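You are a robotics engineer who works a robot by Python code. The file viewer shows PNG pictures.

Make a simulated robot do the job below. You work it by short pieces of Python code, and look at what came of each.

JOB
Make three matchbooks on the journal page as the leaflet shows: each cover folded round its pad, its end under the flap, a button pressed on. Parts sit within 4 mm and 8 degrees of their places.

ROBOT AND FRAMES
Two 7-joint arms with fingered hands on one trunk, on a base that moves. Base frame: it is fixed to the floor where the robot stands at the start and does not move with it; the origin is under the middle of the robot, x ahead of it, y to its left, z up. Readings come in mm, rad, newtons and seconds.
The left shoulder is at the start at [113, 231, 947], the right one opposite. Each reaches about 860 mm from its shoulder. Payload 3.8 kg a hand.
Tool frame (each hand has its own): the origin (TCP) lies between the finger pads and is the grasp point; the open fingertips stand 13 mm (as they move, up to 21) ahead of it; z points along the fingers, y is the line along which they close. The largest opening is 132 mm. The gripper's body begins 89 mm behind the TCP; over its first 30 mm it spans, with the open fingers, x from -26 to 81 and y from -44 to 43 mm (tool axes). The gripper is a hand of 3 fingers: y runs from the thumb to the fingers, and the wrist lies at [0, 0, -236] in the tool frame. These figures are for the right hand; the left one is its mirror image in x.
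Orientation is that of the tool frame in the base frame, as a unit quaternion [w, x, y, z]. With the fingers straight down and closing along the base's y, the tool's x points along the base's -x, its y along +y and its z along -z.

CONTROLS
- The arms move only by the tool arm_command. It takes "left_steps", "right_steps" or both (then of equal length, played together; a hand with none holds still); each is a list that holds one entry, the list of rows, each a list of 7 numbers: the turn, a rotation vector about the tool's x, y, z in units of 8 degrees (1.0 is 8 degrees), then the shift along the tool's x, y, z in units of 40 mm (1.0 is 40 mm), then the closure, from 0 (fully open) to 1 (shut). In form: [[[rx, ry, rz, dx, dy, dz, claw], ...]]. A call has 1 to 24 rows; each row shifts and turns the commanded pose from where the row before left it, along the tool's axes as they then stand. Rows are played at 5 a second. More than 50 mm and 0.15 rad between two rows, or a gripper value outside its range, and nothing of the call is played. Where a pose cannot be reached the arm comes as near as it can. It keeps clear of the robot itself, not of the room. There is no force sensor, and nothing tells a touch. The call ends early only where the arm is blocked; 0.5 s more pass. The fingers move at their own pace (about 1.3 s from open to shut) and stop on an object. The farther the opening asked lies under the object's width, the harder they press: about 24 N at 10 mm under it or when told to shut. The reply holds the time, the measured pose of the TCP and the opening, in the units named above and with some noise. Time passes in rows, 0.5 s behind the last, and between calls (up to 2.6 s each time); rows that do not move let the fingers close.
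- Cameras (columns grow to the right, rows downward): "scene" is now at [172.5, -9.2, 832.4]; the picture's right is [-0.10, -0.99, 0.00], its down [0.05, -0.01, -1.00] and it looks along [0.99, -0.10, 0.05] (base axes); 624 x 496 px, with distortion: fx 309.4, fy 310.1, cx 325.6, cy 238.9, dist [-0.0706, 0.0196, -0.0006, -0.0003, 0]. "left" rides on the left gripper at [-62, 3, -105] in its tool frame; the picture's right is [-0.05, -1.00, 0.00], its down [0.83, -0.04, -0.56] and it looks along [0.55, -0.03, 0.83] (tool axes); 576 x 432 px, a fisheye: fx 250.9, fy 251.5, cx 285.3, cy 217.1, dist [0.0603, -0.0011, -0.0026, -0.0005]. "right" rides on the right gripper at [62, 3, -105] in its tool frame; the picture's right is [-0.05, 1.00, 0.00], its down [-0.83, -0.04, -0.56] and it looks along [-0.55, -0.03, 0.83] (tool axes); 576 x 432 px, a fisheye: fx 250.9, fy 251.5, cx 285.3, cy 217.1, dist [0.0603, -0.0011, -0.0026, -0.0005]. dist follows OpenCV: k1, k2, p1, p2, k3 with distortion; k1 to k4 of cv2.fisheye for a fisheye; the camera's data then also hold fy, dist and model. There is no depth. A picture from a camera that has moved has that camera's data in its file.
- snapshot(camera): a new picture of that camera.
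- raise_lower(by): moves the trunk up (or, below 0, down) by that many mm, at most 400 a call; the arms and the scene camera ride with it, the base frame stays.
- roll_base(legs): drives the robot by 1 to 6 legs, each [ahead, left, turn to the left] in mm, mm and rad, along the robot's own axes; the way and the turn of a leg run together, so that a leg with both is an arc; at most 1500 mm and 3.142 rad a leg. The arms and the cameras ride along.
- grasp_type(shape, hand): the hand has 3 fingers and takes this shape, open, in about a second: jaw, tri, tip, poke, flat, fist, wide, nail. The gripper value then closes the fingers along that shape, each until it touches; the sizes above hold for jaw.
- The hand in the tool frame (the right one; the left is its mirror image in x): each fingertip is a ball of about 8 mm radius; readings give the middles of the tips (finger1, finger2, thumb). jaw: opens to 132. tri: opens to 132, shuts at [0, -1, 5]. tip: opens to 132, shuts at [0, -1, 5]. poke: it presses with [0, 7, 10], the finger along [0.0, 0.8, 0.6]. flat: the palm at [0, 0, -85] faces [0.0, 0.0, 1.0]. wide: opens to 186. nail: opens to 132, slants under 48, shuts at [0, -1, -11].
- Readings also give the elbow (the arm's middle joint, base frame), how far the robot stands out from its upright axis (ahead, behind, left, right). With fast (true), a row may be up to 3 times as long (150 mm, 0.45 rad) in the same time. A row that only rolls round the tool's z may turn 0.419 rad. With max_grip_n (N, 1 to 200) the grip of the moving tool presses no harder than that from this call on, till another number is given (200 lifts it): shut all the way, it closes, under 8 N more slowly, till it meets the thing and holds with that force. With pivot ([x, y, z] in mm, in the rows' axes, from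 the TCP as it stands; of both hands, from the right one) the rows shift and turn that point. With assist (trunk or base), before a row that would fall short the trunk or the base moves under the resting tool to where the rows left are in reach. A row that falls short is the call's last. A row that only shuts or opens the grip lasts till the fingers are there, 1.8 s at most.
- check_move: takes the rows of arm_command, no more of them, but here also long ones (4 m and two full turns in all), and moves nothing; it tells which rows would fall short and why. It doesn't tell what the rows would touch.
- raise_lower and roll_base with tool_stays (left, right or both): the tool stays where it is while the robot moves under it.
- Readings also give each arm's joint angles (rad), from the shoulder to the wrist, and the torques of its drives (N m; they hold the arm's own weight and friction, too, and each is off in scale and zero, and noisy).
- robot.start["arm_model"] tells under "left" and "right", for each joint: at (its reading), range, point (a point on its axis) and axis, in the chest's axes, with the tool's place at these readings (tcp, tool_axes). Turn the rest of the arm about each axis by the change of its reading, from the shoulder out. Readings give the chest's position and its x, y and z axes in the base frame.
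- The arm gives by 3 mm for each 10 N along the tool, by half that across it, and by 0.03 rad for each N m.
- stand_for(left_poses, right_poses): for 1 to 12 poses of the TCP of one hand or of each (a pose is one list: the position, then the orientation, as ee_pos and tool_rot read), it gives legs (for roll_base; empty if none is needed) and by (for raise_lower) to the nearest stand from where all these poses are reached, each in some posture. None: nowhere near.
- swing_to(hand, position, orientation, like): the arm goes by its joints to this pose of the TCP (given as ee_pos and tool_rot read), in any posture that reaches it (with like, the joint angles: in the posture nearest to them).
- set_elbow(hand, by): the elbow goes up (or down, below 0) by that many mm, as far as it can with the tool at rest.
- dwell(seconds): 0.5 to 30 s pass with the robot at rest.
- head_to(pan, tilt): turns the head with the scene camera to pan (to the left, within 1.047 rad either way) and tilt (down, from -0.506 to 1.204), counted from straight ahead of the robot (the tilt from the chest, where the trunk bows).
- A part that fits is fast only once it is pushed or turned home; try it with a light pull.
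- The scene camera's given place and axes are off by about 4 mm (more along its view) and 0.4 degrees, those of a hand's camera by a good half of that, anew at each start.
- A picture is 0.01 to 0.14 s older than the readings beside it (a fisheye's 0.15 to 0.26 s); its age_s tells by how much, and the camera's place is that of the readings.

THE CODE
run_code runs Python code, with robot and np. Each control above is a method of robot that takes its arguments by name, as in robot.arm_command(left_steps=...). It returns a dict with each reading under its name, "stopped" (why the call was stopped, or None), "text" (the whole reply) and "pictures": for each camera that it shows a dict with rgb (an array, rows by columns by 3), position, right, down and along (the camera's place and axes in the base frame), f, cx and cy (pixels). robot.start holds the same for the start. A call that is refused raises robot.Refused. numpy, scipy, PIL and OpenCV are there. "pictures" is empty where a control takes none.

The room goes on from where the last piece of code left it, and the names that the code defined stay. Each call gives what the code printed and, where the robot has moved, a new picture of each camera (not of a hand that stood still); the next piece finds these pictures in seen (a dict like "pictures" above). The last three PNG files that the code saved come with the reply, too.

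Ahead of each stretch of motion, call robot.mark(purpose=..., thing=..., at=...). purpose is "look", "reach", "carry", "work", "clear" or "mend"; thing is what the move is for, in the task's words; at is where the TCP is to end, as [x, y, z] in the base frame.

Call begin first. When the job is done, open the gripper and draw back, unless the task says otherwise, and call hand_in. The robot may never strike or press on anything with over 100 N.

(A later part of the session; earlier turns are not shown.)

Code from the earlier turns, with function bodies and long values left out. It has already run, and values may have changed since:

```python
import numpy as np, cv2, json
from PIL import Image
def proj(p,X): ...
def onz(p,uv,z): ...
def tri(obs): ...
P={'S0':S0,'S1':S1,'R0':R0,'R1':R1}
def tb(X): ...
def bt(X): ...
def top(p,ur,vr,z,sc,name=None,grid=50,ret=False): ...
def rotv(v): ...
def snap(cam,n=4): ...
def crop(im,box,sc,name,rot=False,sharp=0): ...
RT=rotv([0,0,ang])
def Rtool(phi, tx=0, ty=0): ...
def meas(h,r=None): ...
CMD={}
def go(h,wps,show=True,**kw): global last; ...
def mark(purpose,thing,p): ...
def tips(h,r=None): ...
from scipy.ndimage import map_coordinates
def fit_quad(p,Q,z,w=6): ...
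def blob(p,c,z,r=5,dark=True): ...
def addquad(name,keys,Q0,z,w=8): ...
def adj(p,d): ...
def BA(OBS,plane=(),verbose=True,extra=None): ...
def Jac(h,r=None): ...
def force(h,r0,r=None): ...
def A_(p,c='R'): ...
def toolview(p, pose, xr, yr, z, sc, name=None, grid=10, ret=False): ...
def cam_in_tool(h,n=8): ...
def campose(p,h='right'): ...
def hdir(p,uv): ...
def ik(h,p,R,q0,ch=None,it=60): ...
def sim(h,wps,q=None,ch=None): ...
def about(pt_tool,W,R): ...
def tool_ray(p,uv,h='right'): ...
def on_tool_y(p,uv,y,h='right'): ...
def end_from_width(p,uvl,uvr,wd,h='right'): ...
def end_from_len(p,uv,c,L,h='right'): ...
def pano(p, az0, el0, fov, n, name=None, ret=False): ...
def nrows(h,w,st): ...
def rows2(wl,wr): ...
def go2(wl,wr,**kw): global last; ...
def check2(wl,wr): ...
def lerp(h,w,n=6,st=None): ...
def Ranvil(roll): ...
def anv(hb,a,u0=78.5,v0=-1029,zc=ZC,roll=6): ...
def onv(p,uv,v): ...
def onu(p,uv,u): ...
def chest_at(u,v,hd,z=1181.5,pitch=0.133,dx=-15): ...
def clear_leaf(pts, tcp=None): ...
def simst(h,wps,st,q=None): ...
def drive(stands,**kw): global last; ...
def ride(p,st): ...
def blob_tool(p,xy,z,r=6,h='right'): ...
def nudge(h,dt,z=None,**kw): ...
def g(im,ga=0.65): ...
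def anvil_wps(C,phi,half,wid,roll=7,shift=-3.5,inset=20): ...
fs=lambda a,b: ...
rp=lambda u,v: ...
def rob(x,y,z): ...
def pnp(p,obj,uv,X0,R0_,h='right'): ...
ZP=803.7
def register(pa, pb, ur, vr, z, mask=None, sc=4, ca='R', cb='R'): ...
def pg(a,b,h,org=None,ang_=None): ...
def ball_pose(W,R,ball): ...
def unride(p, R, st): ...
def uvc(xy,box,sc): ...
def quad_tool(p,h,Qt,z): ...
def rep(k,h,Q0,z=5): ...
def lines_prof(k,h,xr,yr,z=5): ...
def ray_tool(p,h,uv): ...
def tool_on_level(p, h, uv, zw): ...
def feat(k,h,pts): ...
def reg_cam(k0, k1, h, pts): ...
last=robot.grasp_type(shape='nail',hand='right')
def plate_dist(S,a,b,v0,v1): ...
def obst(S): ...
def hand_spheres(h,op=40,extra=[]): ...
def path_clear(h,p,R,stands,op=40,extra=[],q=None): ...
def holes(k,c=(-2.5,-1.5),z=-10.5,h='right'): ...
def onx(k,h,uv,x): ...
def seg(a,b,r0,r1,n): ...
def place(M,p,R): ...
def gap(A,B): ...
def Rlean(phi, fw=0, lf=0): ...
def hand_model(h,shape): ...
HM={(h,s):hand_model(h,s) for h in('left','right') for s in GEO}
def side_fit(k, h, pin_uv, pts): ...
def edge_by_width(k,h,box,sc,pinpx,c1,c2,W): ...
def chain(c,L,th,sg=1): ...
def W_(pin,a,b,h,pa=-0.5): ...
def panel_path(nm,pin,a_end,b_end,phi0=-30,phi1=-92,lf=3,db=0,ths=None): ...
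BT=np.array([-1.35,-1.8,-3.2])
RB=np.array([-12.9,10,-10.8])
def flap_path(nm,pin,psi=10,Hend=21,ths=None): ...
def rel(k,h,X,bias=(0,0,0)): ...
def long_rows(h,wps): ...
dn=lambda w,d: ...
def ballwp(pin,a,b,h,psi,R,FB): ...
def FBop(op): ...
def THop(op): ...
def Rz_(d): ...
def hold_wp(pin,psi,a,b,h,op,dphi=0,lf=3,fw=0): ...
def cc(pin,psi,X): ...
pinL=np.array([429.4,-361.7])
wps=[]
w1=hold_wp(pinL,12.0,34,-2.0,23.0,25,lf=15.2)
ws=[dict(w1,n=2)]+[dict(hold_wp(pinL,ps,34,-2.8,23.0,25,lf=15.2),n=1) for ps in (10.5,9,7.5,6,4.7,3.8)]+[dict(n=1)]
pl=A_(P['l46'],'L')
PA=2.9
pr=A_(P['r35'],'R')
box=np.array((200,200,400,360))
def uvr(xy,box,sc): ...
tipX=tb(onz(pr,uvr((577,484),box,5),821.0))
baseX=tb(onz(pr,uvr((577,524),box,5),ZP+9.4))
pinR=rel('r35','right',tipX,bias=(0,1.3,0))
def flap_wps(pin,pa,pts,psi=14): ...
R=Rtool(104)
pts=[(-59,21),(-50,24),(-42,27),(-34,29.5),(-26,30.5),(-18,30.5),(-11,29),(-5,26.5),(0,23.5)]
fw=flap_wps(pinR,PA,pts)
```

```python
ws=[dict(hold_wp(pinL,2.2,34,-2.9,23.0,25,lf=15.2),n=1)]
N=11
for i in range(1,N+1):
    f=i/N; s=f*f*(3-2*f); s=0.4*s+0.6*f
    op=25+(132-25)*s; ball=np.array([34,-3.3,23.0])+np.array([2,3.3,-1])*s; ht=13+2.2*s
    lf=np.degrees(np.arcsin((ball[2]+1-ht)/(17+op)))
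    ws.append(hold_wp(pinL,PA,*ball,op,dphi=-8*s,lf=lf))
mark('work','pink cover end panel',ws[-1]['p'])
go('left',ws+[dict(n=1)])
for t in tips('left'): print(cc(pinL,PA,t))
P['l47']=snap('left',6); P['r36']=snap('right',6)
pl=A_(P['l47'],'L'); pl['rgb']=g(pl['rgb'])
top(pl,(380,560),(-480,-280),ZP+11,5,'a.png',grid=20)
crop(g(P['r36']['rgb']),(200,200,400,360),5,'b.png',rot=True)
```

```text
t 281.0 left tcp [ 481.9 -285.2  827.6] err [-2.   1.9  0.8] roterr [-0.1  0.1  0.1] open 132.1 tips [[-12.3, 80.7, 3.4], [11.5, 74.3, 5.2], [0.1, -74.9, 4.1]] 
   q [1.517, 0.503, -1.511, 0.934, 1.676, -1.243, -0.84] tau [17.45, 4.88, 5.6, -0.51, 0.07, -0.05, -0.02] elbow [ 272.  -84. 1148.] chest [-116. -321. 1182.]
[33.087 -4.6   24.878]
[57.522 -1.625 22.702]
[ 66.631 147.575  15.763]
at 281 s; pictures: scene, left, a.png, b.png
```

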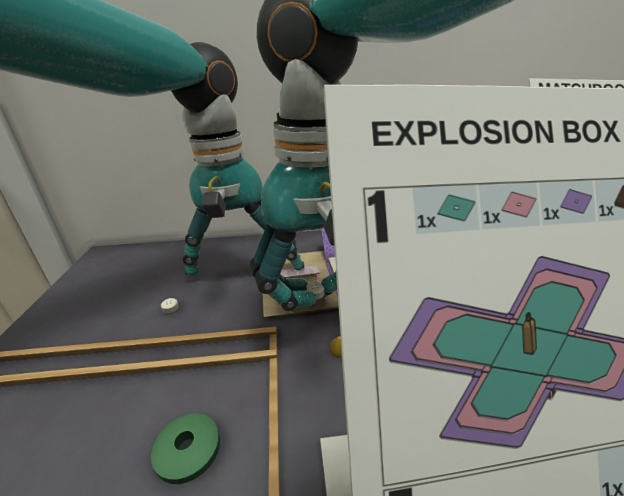

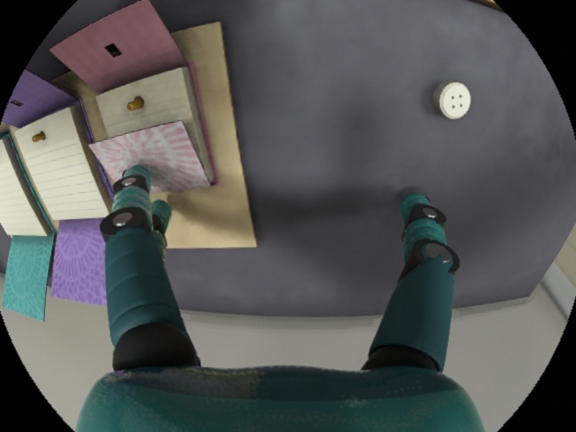

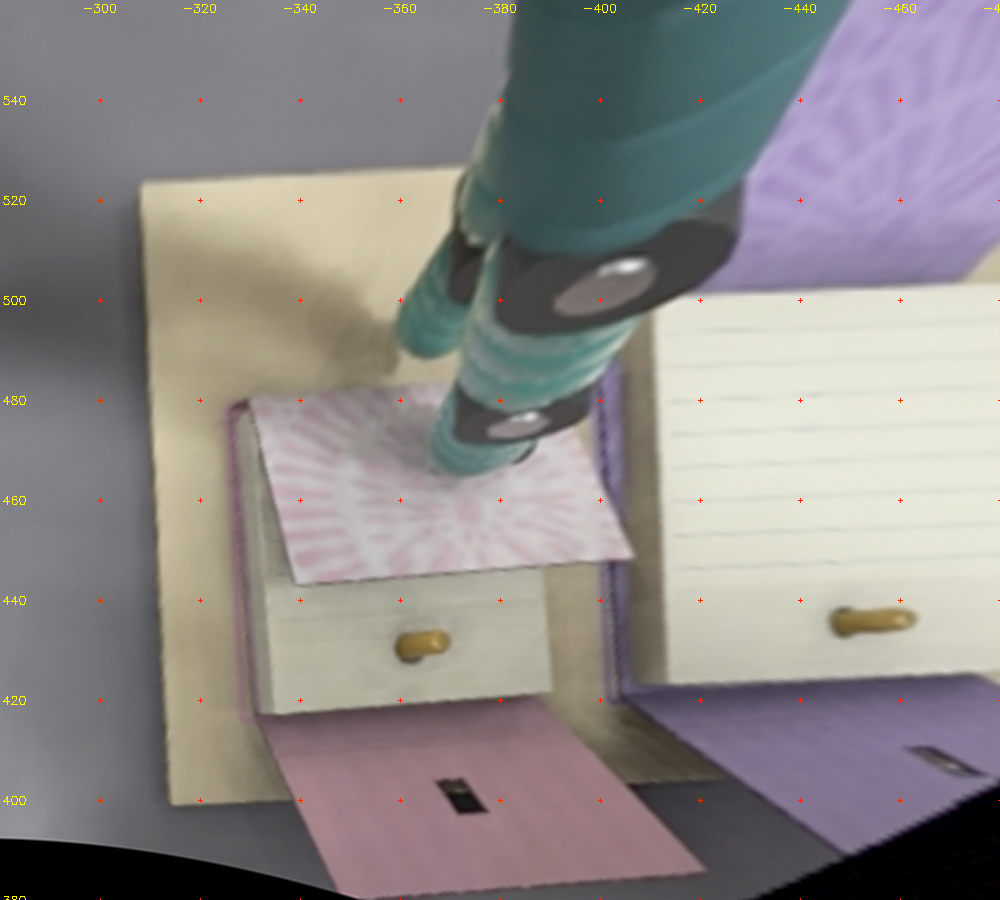

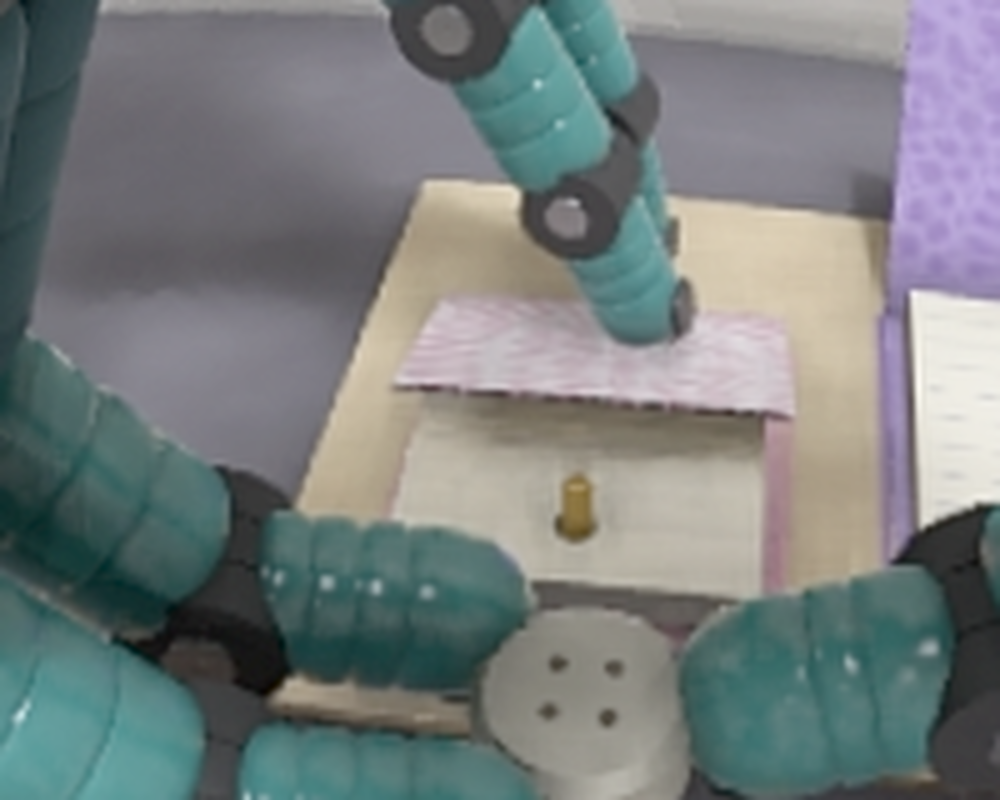

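```python
pinR=np.array([429.2,-363.6])
pts=[(-62,21),(-55,22.5),(-48,25),(-41,27.5),(-34,29.5),(-27,30.5)]
fw=flap_wps(pinR,PA,pts)
hw=hold_wp(pinL,PA,38,1.5,18.3,132,dphi=-8,lf=2.5)
mark('work','pink cover flap',fw[-1]['p'])
go2([dict(hw,n=3)]+[dict() for w in fw[1:]]+[dict()],[dict(fw[0],n=3)]+fw[1:]+[dict(n=1)])
for t in tips('left'): print(cc(pinL,PA,t))
P['l48']=snap('left',6); P['r37']=snap('right',6)
crop(g(P['l48']['rgb']),(20,0,260,240),4,'a.png',rot=True)
crop(g(P['r37']['rgb']),(160,130,420,360),4,'b.png',rot=True)
```

```text
t 283.1 left tcp [ 484.3 -285.4  824.9] err [-1.5  0.1  1.1] roterr [-0.1 -0.1  0. ] open 132.1 tips [[-11.8, 73.3, 5.6], [11.5, 74.3, 5.2], [0.1, -74.9, 4.1]] 
   q [1.513, 0.49, -1.513, 0.911, 1.672, -1.244, -0.85] tau [16.86, 5.63, 5.15, -0.56, 0.01, 0.05, -0.1] elbow [ 270.  -88. 1147.] chest [-116. -321. 1182.]
t 283.1 right tcp [ 400.5 -363.2  831.1] err [0.1 0.4 0.1] roterr [ 0.1  0.1 -0.3] open 10.2 tips [[12.6, 11.9, -11.1], [-11.6, 11.5, -10.7], [0.7, -16.5, -12.4]] 
   q [1.658, 0.372, -1.681, 1.159, 1.717, -1.183, -0.869] tau [17.43, 3.99, 5.93, 0.7, -0.28, 0.04, 0.11] elbow [ 225. -581. 1177.] chest [-116. -321. 1182.]
[36.84   2.255 18.974]
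[59.777 -1.952 19.447]
[ 69.198 147.278  13.649]
at 283 s; pictures: scene, right, left, a.png, b.png
```

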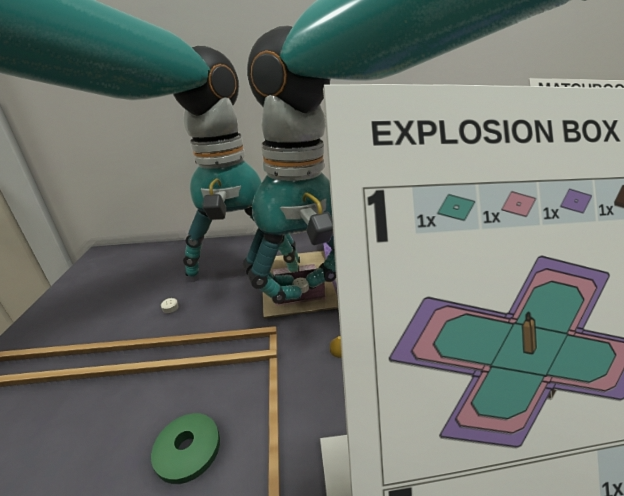

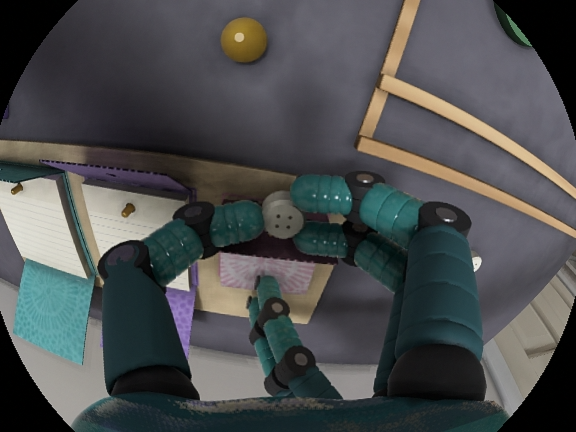

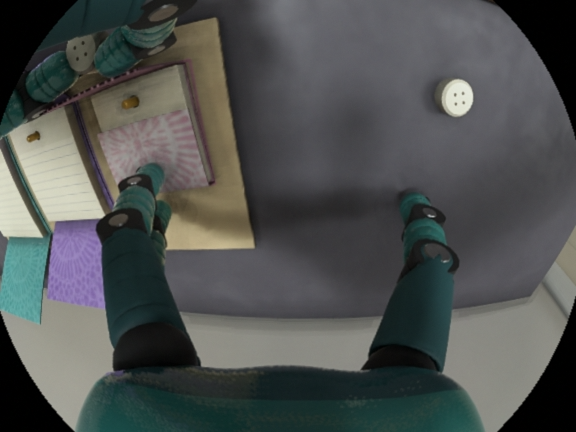

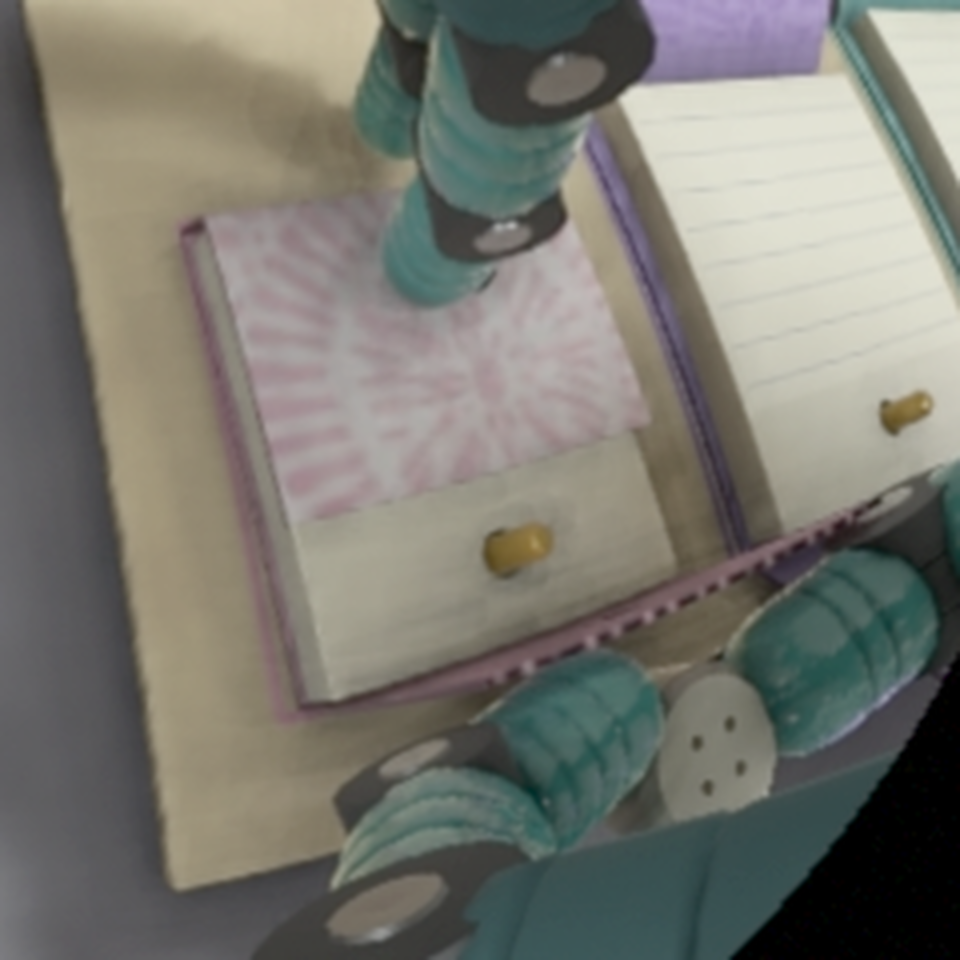

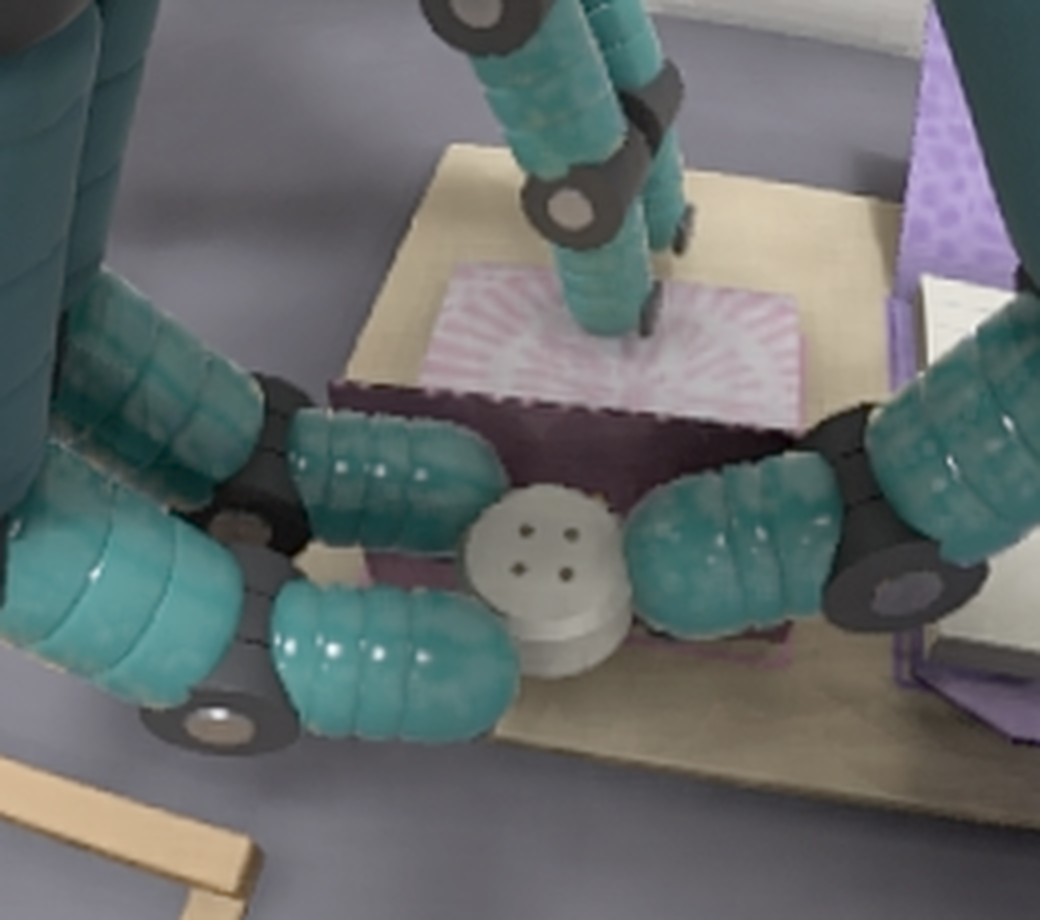

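```python
def pblob(k,uv,r=2.6,dark=True):
    im=P[k]['rgb'].astype(np.float32).mean(-1); c=np.array(uv,float)
    for it in range(4):
        gr=np.arange(-r,r+.01,0.2); U,V=np.meshgrid(gr,gr); I=map_coordinates(im,[c[1]+V,c[0]+U],order=3); rr=np.hypot(U,V)
        bg=np.median(I[(rr>r*0.85)&(rr<=r)]); d=(bg-I if dark else I-bg)*(rr<=r); w=np.clip(d-0.35*d.max(),0,None)
        c=c+np.array([(w*U).sum(),(w*V).sum()])/w.sum()
    return c
bl=np.array((20,0,260,240)); br=np.array((160,130,420,360))
hl=np.array([pblob('l48',uvr(q,bl,4)) for q in[(697,742),(729,723),(740,767),(708,787)]])
hr=np.array([pblob('r37',uvr(q,br,4),3) for q in[(526,530),(571,534),(566,574),(519,569)]])
pl=A_(P['l48'],'L'); pr=A_(P['r37'],'R')
for a,b in zip(hl,hr):
    X,e=tri([(pl,a),(pr,b)]); print(tb(X),e)
def zoom(k,c,w=16,sc=14):
    im=g(P[k]['rgb']); x0=int(round(c[0]))-w; y0=int(round(c[1]))-w
    M=np.array([[1/sc,0,x0-0.5+0.5/sc],[0,1/sc,y0-0.5+0.5/sc]])
    I=cv2.warpAffine(im,M,(2*w*sc,2*w*sc),flags=cv2.INTER_LANCZOS4|cv2.WARP_INVERSE_MAP)
    for x in range(x0,x0+2*w):
        if x%5==0: cv2.putText(I,str(x),(int((x-x0+0.5)*sc)-10,10),0,0.35,(255,0,0),1)
        for y in range(y0,y0+2*w):
            if x%5==0 and y%5==0: cv2.circle(I,(int((x-x0+0.5)*sc),int((y-y0+0.5)*sc)),1,(255,0,0),-1)
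    for y in range(y0,y0+2*w):
        if y%5==0: cv2.putText(I,str(y),(0,int((y-y0+0.5)*sc)+3),0,0.35,(255,0,0),1)
    return I
def mosaic(L,name,nc=3):
    L=list(L)+[np.zeros_like(L[0])]*(-len(L)%nc)
    Image.fromarray(np.vstack([np.hstack(L[i:i+nc]) for i in range(0,len(L),nc)])).save(name)
mosaic([zoom('l48',(130,102)),zoom('l48',(33,137)),zoom('r37',(128,209)),zoom('r37',(17,188)),zoom('r36',(284,259)),zoom('l48',(254,247))],'a.png')
```

```text
[ 405.866 -360.344  842.722] [array([-0.,  0.]), array([ 0., -0.])]
[ 406.478 -365.363  842.789] [array([-0.1,  0.2]), array([ 0.1, -0.1])]
[ 401.501 -366.02   842.433] [array([ 0.1, -0.1]), array([-0.1,  0.1])]
[ 400.946 -360.847  842.558] [array([ 0.2, -0.3]), array([-0.2,  0.2])]
at 283 s; pictures: a.png
```

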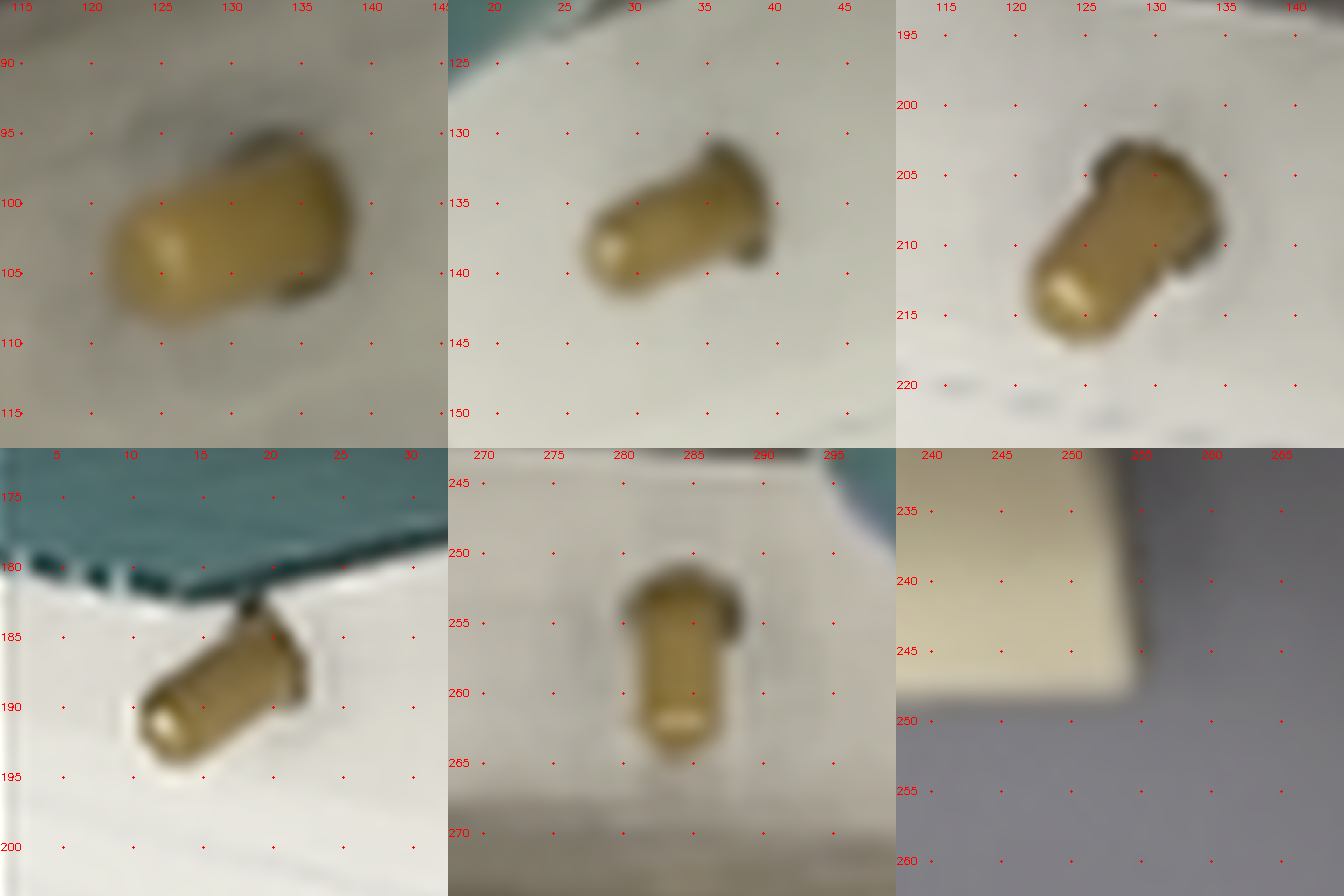

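```python
X,e=tri([(pl,(29.0,138.4)),(pr,(124.6,213.5))]); Xp=tb(X); print('purple pin',Xp,e)
X,e=tri([(pl,(254.5,248.4)),(pr,uvr((450,145),br,4))]); print('corner',tb(X),e)
X,e=tri([(pl,uvr((203,217),bl,4)),(pr,uvr((458,264),br,4))]); print('panel RL',tb(X),e)
for z in (818,819.2,820.5): print(z,'pink from left',tb(onz(pl,(125.2,104.0),z)),'pink from r36',tb(onz(A_(P['r36'],'R'),(283.9,261.7),z)))
print('cams',tb(pl['position']),tb(pr['position']))
print(holes('r37',(-3.5,-1.8)),campose(P['r37'],'right')[0],CMD['right'][0])
Hc=tb(tri([(pl,hl.mean(0)),(pr,hr.mean(0))])[0]); P0,R0_=campose(P['r37'],'right'); print(Hc,R0_.T@(Hc-P0))
# button outline in the tool frame
pq=dict(pr); pq['rgb']=g(pr['rgb'])
ims=[toolview(pq,(P0,R0_),(-18,16),(-18,14),z,14,grid=5,ret=True) for z in(-11.7,-3.0)]
Image.fromarray(np.hstack(ims)).save('a.png')
```

```text
purple pin [ 436.58  -455.485  817.528] [array([-1. ,  1.4]), array([ 1.2, -1.4])]
corner [ 532.038 -309.683  806.132] [array([-0.7,  1.2]), array([ 0.6, -0.8])]
panel RL [ 480.502 -327.833  815.099] [array([-0.7,  1.1]), array([ 0.6, -0.7])]
818 pink from left [ 431.337 -363.677  818.   ] pink from r36 [ 429.67  -363.094  818.   ]
819.2 pink from left [ 431.259 -362.776  819.2  ] pink from r36 [ 428.534 -363.304  819.2  ]
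820.5 pink from left [ 431.174 -361.801  820.5  ] pink from r36 [ 427.303 -363.531  820.5  ]
cams [ 423.996 -279.267  930.515] [ 342.028 -377.689  934.695]
(array([-3.78, -1.94]), np.float64(3.673), 4) [ 399.104 -362.433  832.73 ] [ 400.42  -363.636  831.   ]
[ 403.703 -363.142  842.574] [-4.198 -1.971 -9.851]
at 283 s; pictures: a.png
```

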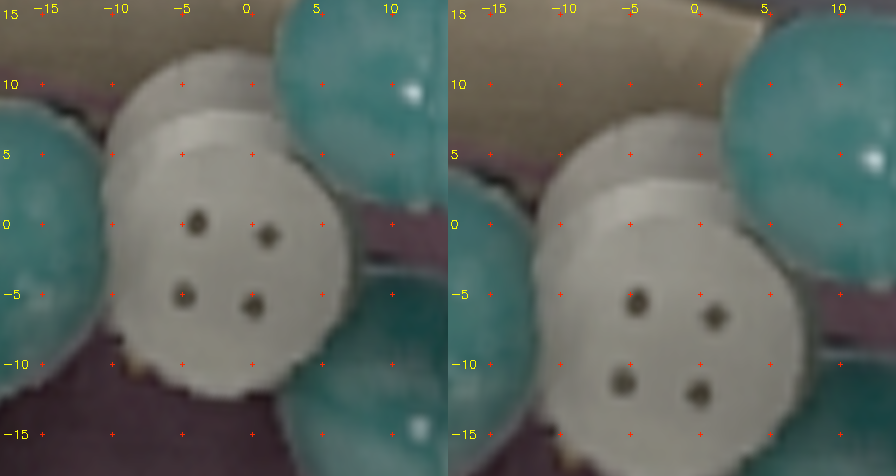

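```python
pinR=np.array([429.6,-364.1])
pts=[(-21,30.7),(-15.5,30.2),(-10.5,28.8),(-6,26.8),(-2.5,24.7),(0,22.5)]
fw=flap_wps(pinR,PA,pts)
mark('work','pink cover flap',fw[-1]['p'])
go('right',fw+[dict(n=1)]); freeR=last
for t in tips('left'): print(cc(pinL,PA,t))
P['l49']=snap('left',6); P['r38']=snap('right',6)
crop(g(P['l49']['rgb']),(20,0,260,240),4,'a.png',rot=True)
crop(g(P['r38']['rgb']),(160,110,420,340),4,'b.png',rot=True)
```

```text
t 284.6 right tcp [ 427.6 -363.3  822.5] err [-0.2 -0.5 -0.5] roterr [ 0.1  0.1 -0.3] open 10.2 tips [[12.6, 11.9, -11.1], [-11.6, 11.5, -10.7], [0.7, -16.5, -12.4]] 
   q [1.628, 0.291, -1.656, 0.955, 1.733, -1.211, -0.997] tau [17.79, 4.17, 5.04, 0.51, -0.36, 0.08, 0.12] elbow [ 226. -557. 1160.] chest [-116. -320. 1182.]
[36.114  1.689 19.76 ]
[59.759 -1.804 19.293]
[ 68.88  147.432  13.2  ]
at 285 s; pictures: scene, right, a.png, b.png
```

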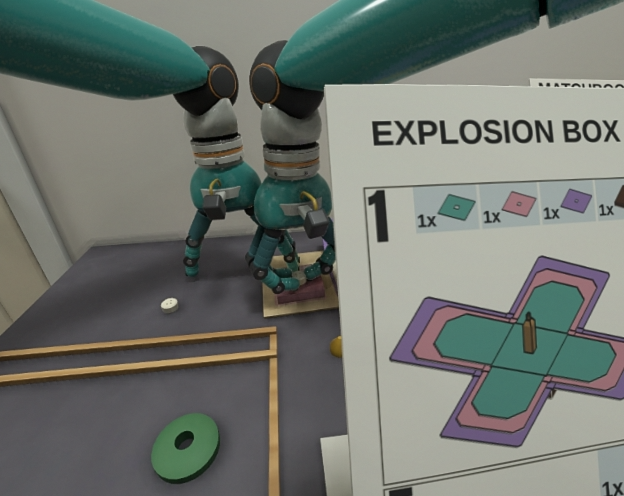

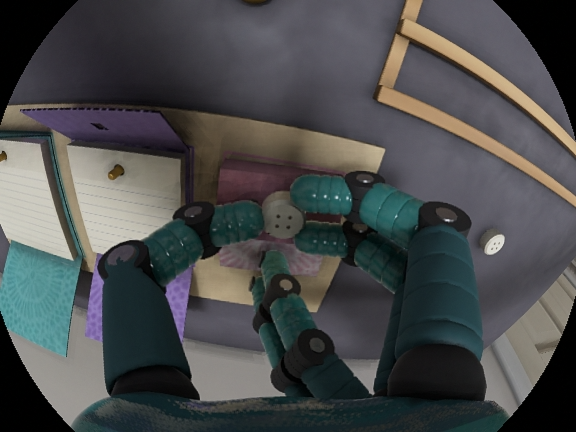

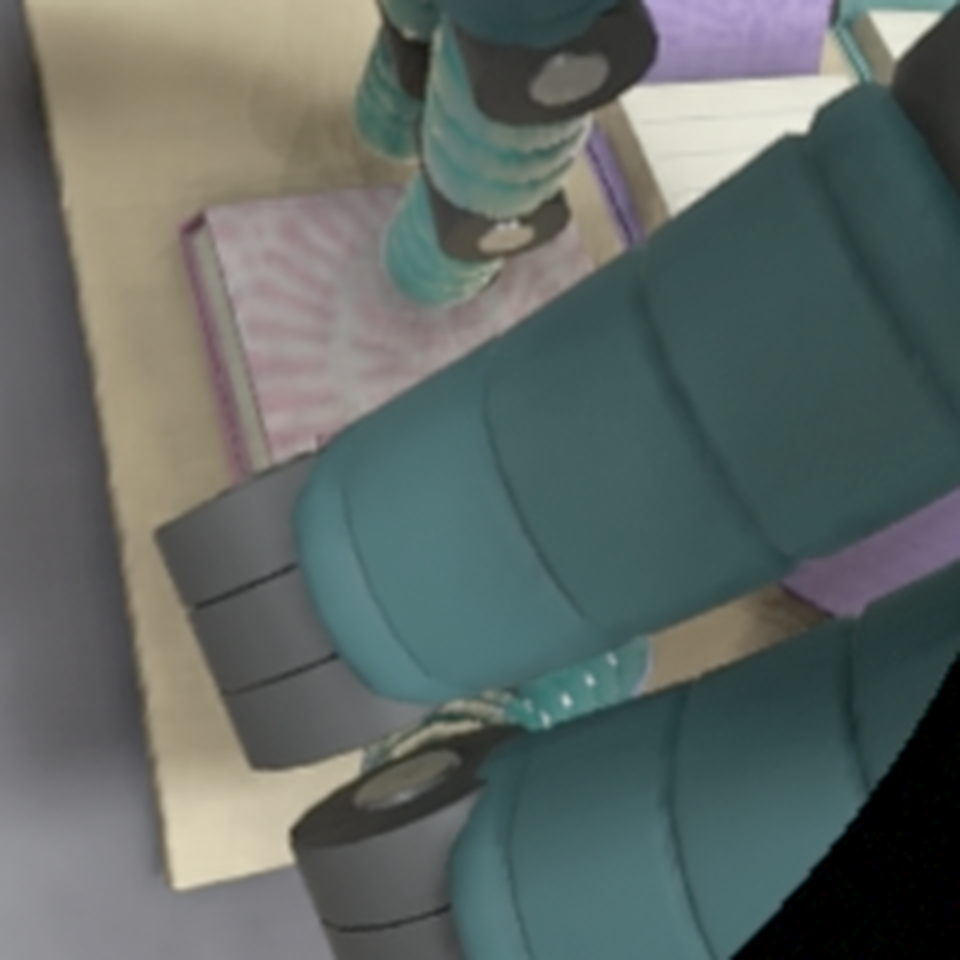

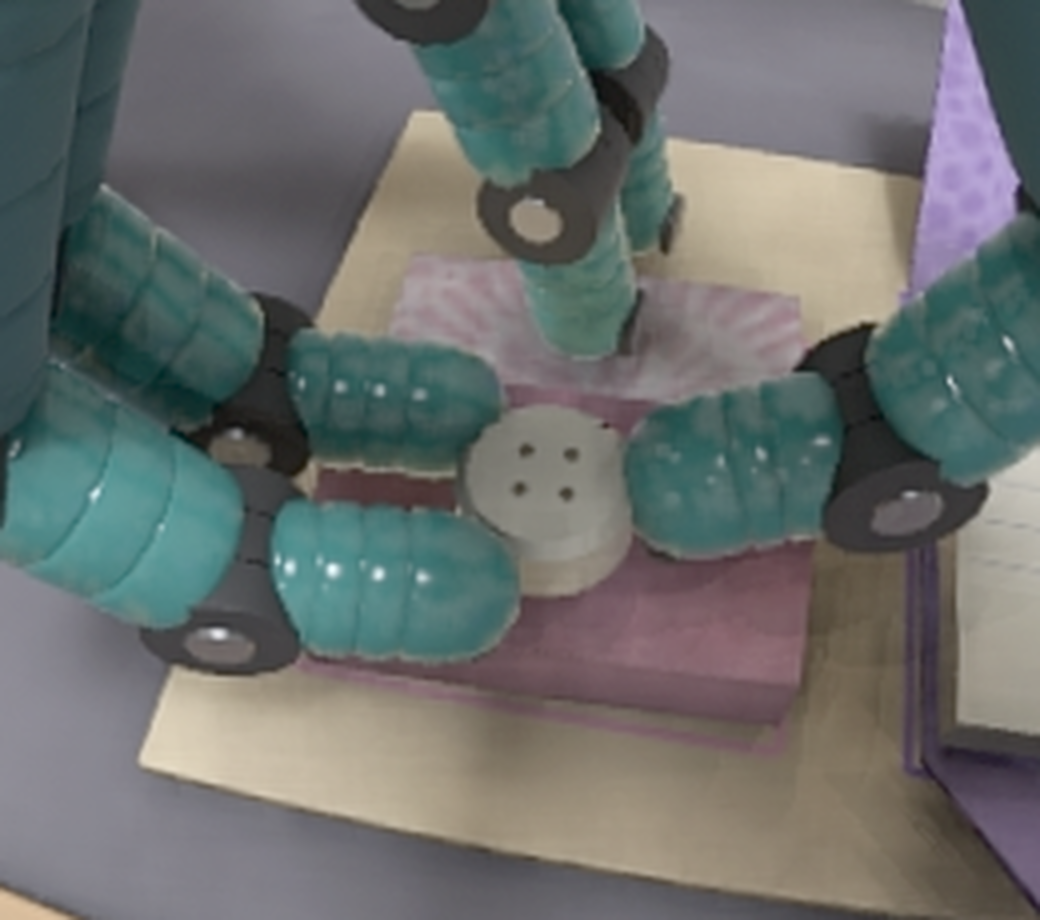

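```python
pts3={'ppin':(436.6,-455.5,818),'RL':(532,-309.7,804),'FL':(399,-317,804),'panRL':(480.5,-327.8,815.1),'panRR':(484.5,-390,815.1),'outFR':(417,-394,803.7),'poutFL':(419,-414,803.7)}
ks=['r36','r37','r38','l48']
L=[]
for k in ks:
    pc=A_(P[k],k[0].upper())
    for n,X in pts3.items():
        uv=proj(pc,bt(X)); I=zoom(k,uv,12,9); cv2.putText(I,k+' '+n,(20,205),0,0.5,(0,0,255),1); L.append(I)
mosaic(L,'a.png',7)
```

```text
at 285 s; pictures: a.png
```

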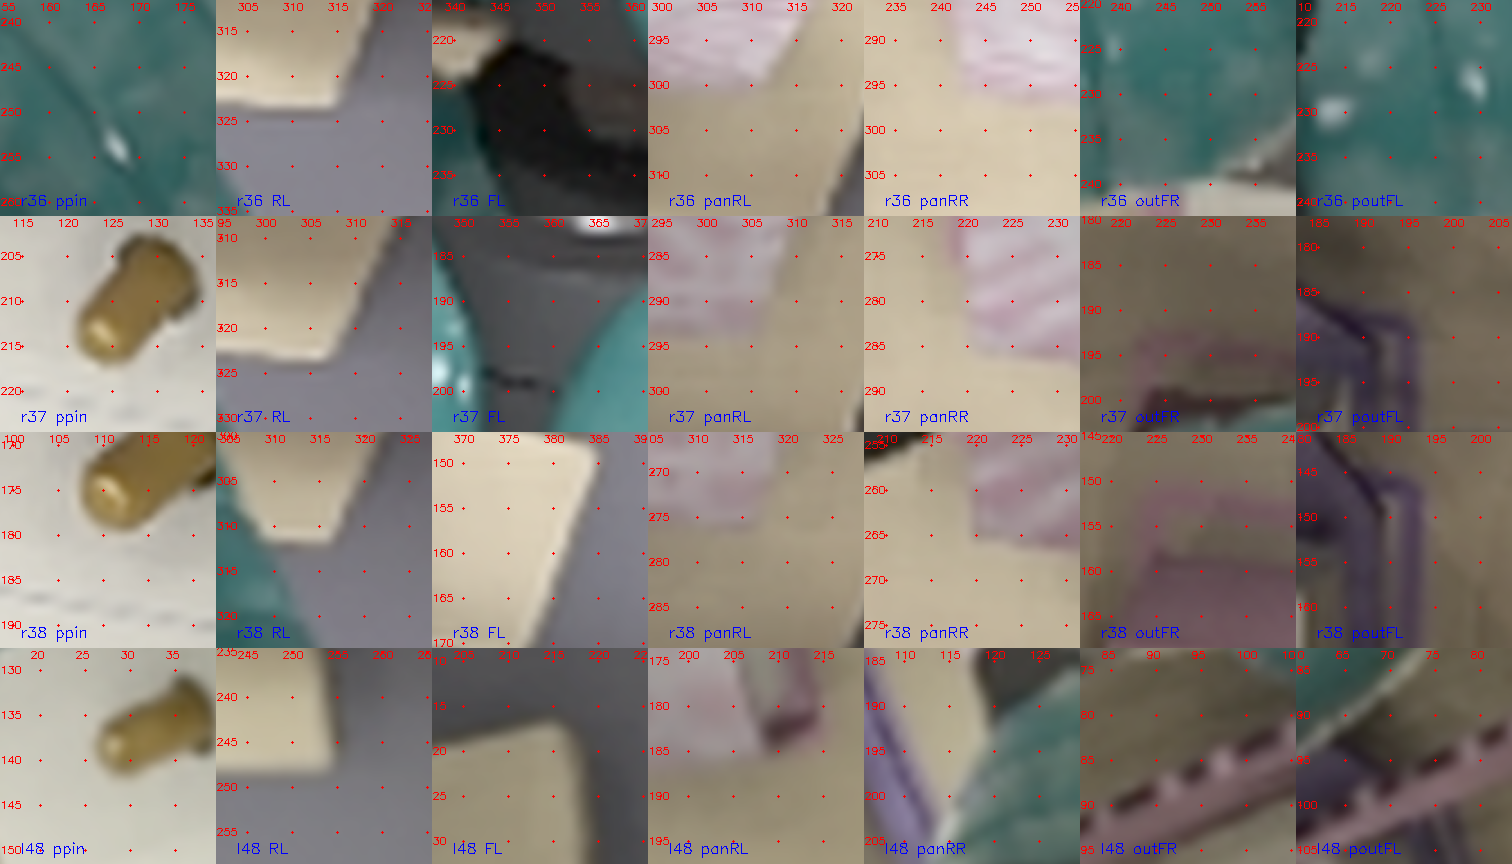

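```python
from scipy.optimize import least_squares
def camadj(pc,d):
    q=dict(pc); Rr=rotv(np.radians(d[3:])); q['position']=np.array(pc['position'])+RT@d[:3]
    for k in('right','down','along'): q[k]=Rr@np.array(pc[k])
    return q
def bundle(obs,X0,extra,btn=None,sp=1.5,sr=0.3,show=True):
    # obs: {pic:{name:uv}}; btn: (right pic, uv there, left pic, uv there)
    ks=list(obs); ns=list(X0); pcs={k:A_(P[k],k[0].upper()) for k in ks}
    def un(x):
        C={k:camadj(pcs[k],x[6*i:6*i+6]) for i,k in enumerate(ks)}; X={n:np.array(X0[n],float)+x[6*len(ks)+3*j:6*len(ks)+3*j+3] for j,n in enumerate(ns)}
        return C,X
    def res(x):
        C,X=un(x); r=[]
        for i,k in enumerate(ks):
            r+=list(x[6*i:6*i+3]/sp)+list(x[6*i+3:6*i+6]/sr)
            for n,uv in obs[k].items(): r+=list((proj(C[k],bt(X[n]))-uv)/0.3)
        r+=list(x[6*len(ks):]/20); return np.array(r+list(extra(X,C)))
    s=least_squares(res,np.zeros(6*len(ks)+3*len(ns))); C,X=un(s.x)
    if show:
        print('cost',round(2*s.cost,1),len(s.fun)-len(s.x))
        for i,k in enumerate(ks): print(k,s.x[6*i:6*i+6].round(2),{n:(proj(C[k],bt(X[n]))-uv).round(1).tolist() for n,uv in obs[k].items()})
        print({n:v.round(1).tolist() for n,v in X.items()})
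    cov=np.linalg.inv(s.jac.T@s.jac)
    def sd(a,b):
        J=np.zeros((3,len(s.x))); o=6*len(ks); J[:,o+3*ns.index(a):o+3*ns.index(a)+3]=np.eye(3); J[:,o+3*ns.index(b):o+3*ns.index(b)+3]=-np.eye(3); return np.sqrt(np.diag(J@cov@J.T))
    return C,X,sd
def holes_px(k,c=(-3.6,-1.8)):
    m,r,n=holes(k,c); pose=campose(P[k],'right'); return proj(A_(P[k],'R'),bt(pose[0]+pose[1]@np.r_[m,-10.5]))
obs={'r36':dict(RL=(314.9,323.7),panRL=(311.4,300.3),panRR=(243.0,296.3),pin=(283.9,261.7)),
'r37':dict(ppin=(124.6,213.5),RL=(306.9,323.7),panRL=(305.6,294.0),panRR=(220.6,285.4),outFR=(222.9,193.0),poutFL=(194.8,189.0),b37=holes_px('r37')),
'r38':dict(ppin=(111.7,175.5),RL=(316.4,311.8),FL=(384.9,148.3),panRL=(316.3,276.5),panRR=(219.6,265.3),outFR=(224.8,150.7),poutFL=(192.6,146.3),b38=holes_px('r38')),
'l48':dict(ppin=(29.0,138.4),RL=(254.7,248.4),FL=(211.8,16.3),panRL=(208.6,185.3),pin=(125.2,104.0),b37=hl.mean(0))}
X0=dict(pts3,pin=(430,-363,818.5),b37=(403.7,-363.1,842.6),b38=(430.5,-363,835))
def extra(X,C):
    r=[(X[n][2]-ZP)/0.2 for n in('RL','FL','outFR','poutFL')]+[(X['pin'][2]-X['ppin'][2])/0.3,(X['pin'][2]-818.8)/1.5,(X['panRL'][2]-X['panRR'][2])/0.3,(X['panRL'][2]-ZP-12)/1]
    r+=[(np.linalg.norm(X['panRL']-X['panRR'])-62.3)/0.7]
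    r+=[(np.linalg.norm(X['b37']-tb(C['r37']['position']))-np.linalg.norm(X['b38']-tb(C['r38']['position'])))/0.15]
    return r
C,X,sd=bundle(obs,X0,extra)
print('button top - pin',cc(X['pin'],PA,X['b38']).round(2),sd('b38','pin').round(2),'range',np.linalg.norm(X['b38']-tb(C['r38']['position'])),holes('r38',(-3.6,-1.8)))
for n in X: print(n,cc(X['pin'],PA,X[n]).round(1))
```

```text
cost 56.3 60
r36 [ 2.    0.6  -0.62 -0.08 -0.08 -0.16] {'RL': [-0.2, -0.3], 'panRL': [-0.1, 0.3], 'panRR': [0.3, 0.2], 'pin': [0.0, -0.2]}
r37 [-0.96 -1.13 -1.65  0.13  0.13  0.05] {'ppin': [0.3, 0.2], 'RL': [0.3, -0.2], 'panRL': [-0.3, 0.2], 'panRR': [-0.2, 0.3], 'outFR': [-0.0, -0.3], 'poutFL': [0.0, -0.3], 'b37': [-0.0, 0.0]}
r38 [ 0.45 -0.62 -0.97 -0.1  -0.5   0.3 ] {'ppin': [-0.3, -0.2], 'RL': [-0.1, 0.6], 'FL': [-0.2, 0.2], 'panRL': [0.6, -0.7], 'panRR': [0.0, -0.3], 'outFR': [0.0, 0.2], 'poutFL': [-0.0, 0.3], 'b38': [0.0, 0.0]}
l48 [-1.41  1.19  3.41 -0.04  0.15 -0.34] {'ppin': [0.0, 0.0], 'RL': [-0.0, -0.2], 'FL': [0.1, -0.2], 'panRL': [-0.1, 0.3], 'pin': [0.0, 0.1], 'b37': [0.0, -0.0]}
{'ppin': [433.2, -454.1, 820.0], 'RL': [533.7, -309.8, 803.7], 'FL': [393.5, -317.8, 803.7], 'panRL': [480.2, -328.5, 814.0], 'panRR': [486.1, -390.8, 813.9], 'outFR': [415.6, -397.3, 803.7], 'poutFL': [416.6, -414.5, 803.7], 'pin': [429.2, -363.5, 820.1], 'b37': [400.9, -364.4, 843.4], 'b38': [429.2, -363.3, 835.7]}
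button top - pin [ 0.01  0.24 31.95] [0.33 0.35 0.51] range 108.74745784036493 (array([-3.82, -1.97]), np.float64(3.656), 4)
ppin [ -0.6 -90.6  16.3]
RL [107.   48.4  -0. ]
FL [-33.3  47.5   0. ]
panRL [52.7 32.4 10.3]
panRR [ 55.4 -30.1  10.2]
outFR [-15.3 -33.    0. ]
poutFL [-15.2 -50.2   0. ]
pin [ 0.   0.  16.4]
b37 [-28.3   0.6  39.7]
b38 [ 0.   0.2 32. ]
at 285 s; pictures: none, as the robot has not moved
```

```python
fw=flap_wps(pinR,PA,[(0,20.5),(0,18.7),(0,17),(0,15.5),(0,14.5)])
mark('work','button on the pink matchbook',flap_wps(pinR,PA,[(0,10.5)])[0]['p'])
go('right',fw+[dict(n=1)]); print('F',force('right',freeR).round(1))
P['r39']=snap('right',6); P['l50']=snap('left',4); print(holes('r39',(-3.6,-1.8)))
crop(g(P['r39']['rgb']),(160,110,420,340),4,'b.png',rot=True)
crop(g(P['l50']['rgb']),(20,0,260,240),4,'a.png',rot=True)
```

```text
t 286.1 right tcp [ 426.6 -363.5  815.5] err [-1.1 -0.7  0.5] roterr [ 0.  -0.1 -0.1] open 10.8 tips [[11.8, 11.7, -12.5], [-11.7, 11.2, -11.9], [0.7, -16.5, -12.4]] 
   q [1.614, 0.279, -1.658, 0.935, 1.724, -1.204, -1.005] tau [17.66, 3.81, 5.36, -0.1, -0.46, 0.53, 0.11] elbow [ 222. -554. 1153.] chest [-116. -322. 1182.]
F [-1.8 -1.1  1. ]
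(array([-4.14, -2.  ]), np.float64(3.668), 4)
at 286 s; pictures: scene, right, b.png, a.png
```

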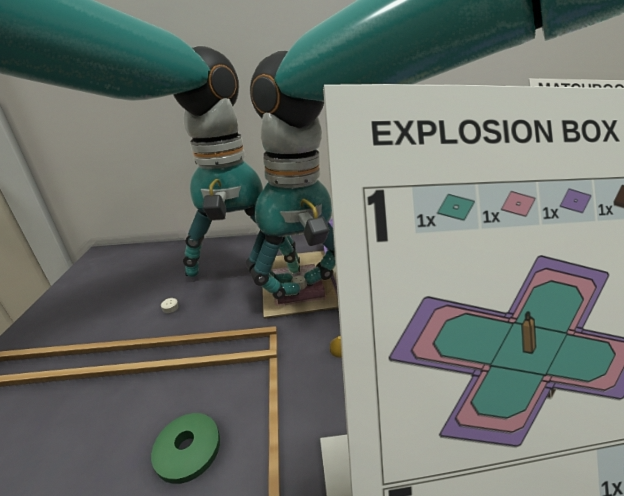

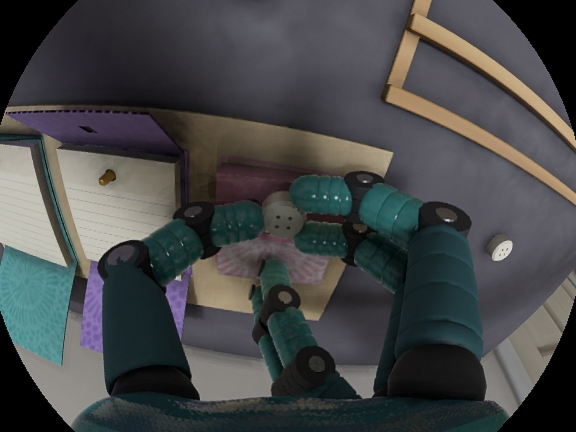

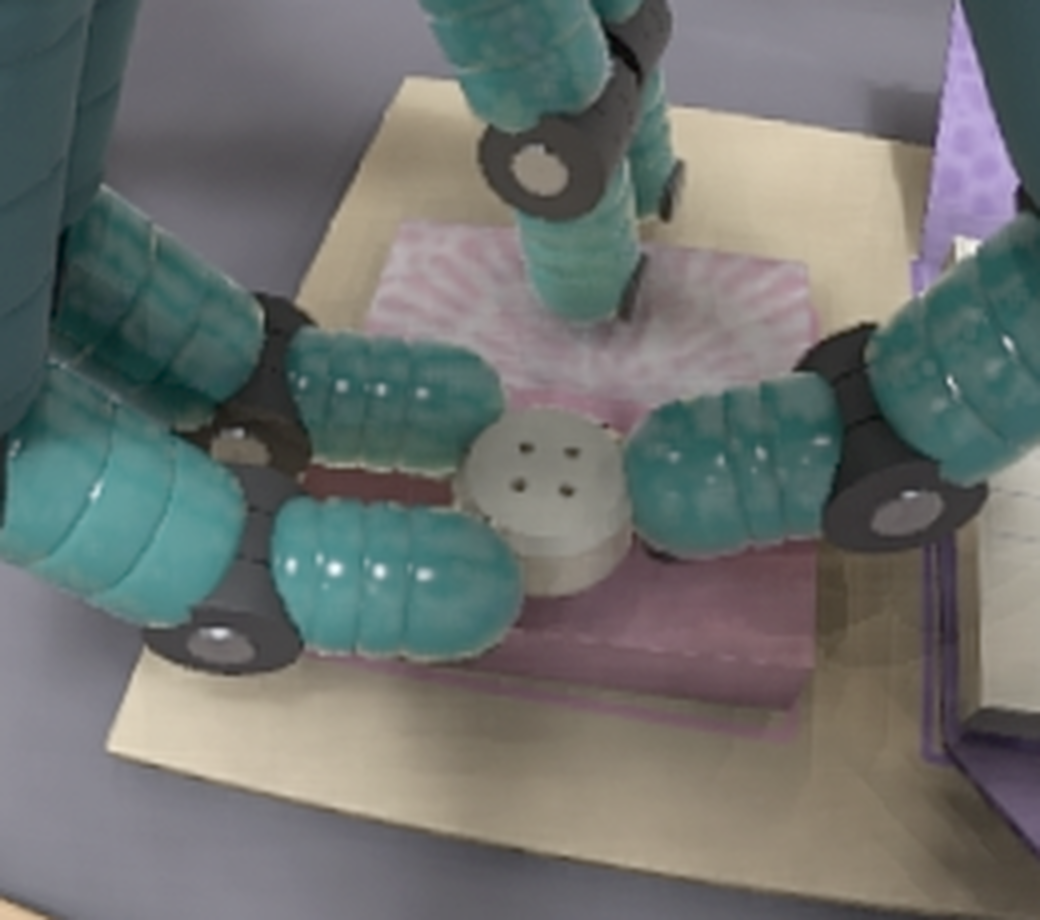

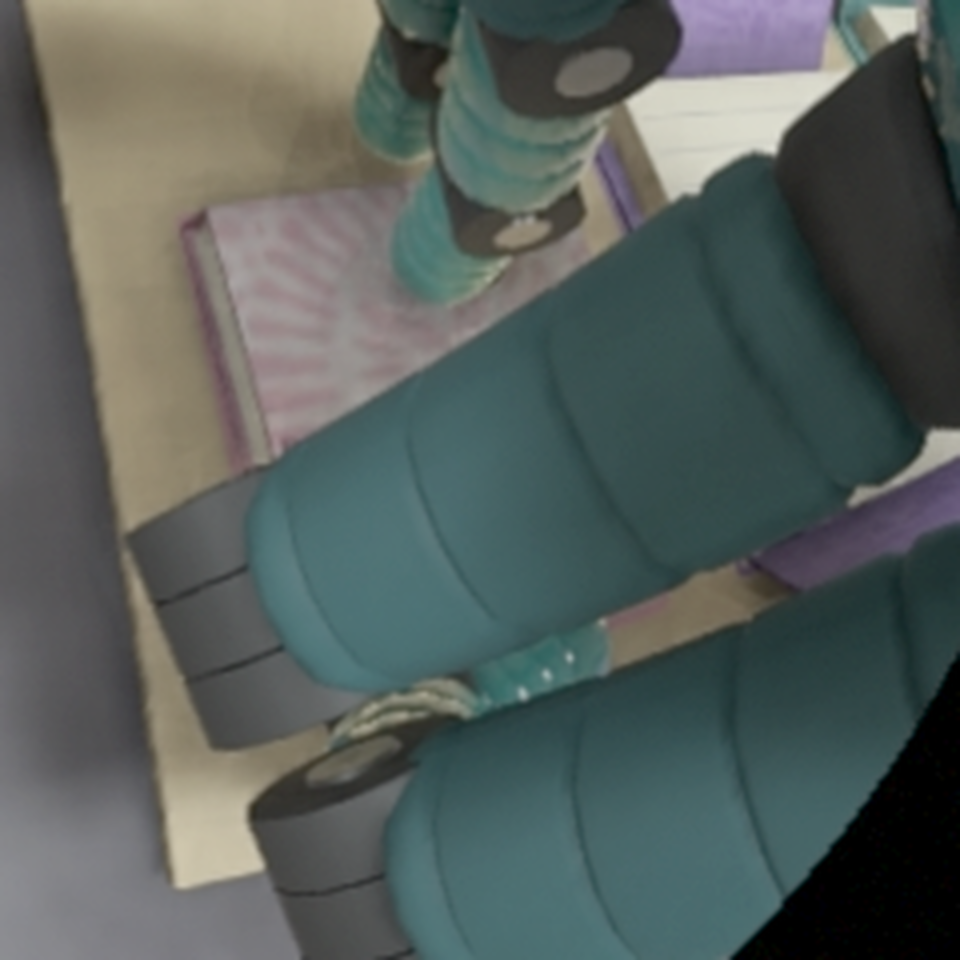

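```python
def btn_state(k,ref,obs_pts=None):
    print(k,'holes',holes(k,(-3.6,-1.8)),'F',force('right',ref).round(1),'H read',round((meas('right')[0]+meas('right')[1]@BT)[2]-ZP,1))
fw=flap_wps(pinR,PA,[(0.2,13),(0.3,11.5),(0.3,10),(0.3,9)])
go('right',fw+[dict(n=1)])
P['r40']=snap('right',6); btn_state('r40',freeR)
crop(g(P['r40']['rgb']),(160,110,420,340),4,'b.png',rot=True)
```

```text
t 287.1 right tcp [ 426.  -363.7  813.4] err [-2.1 -0.9  3.9] roterr [ 0.  -0.1 -0.1] open 11.6 tips [[11.8, 11.7, -12.5], [-11.7, 11.2, -11.9], [0.3, -17.2, -13.2]] 
   q [1.609, 0.276, -1.658, 0.932, 1.719, -1.203, -1.004] tau [14.79, 1.99, 4.54, 1.11, -0.16, 0.97, 0.12] elbow [ 224. -557. 1153.] chest [-117. -322. 1182.]
r40 holes (array([-3.94, -1.81]), np.float64(3.704), 4) F [-1.8 -3.4  7.6] H read 12.9
at 287 s; pictures: scene, b.png
```

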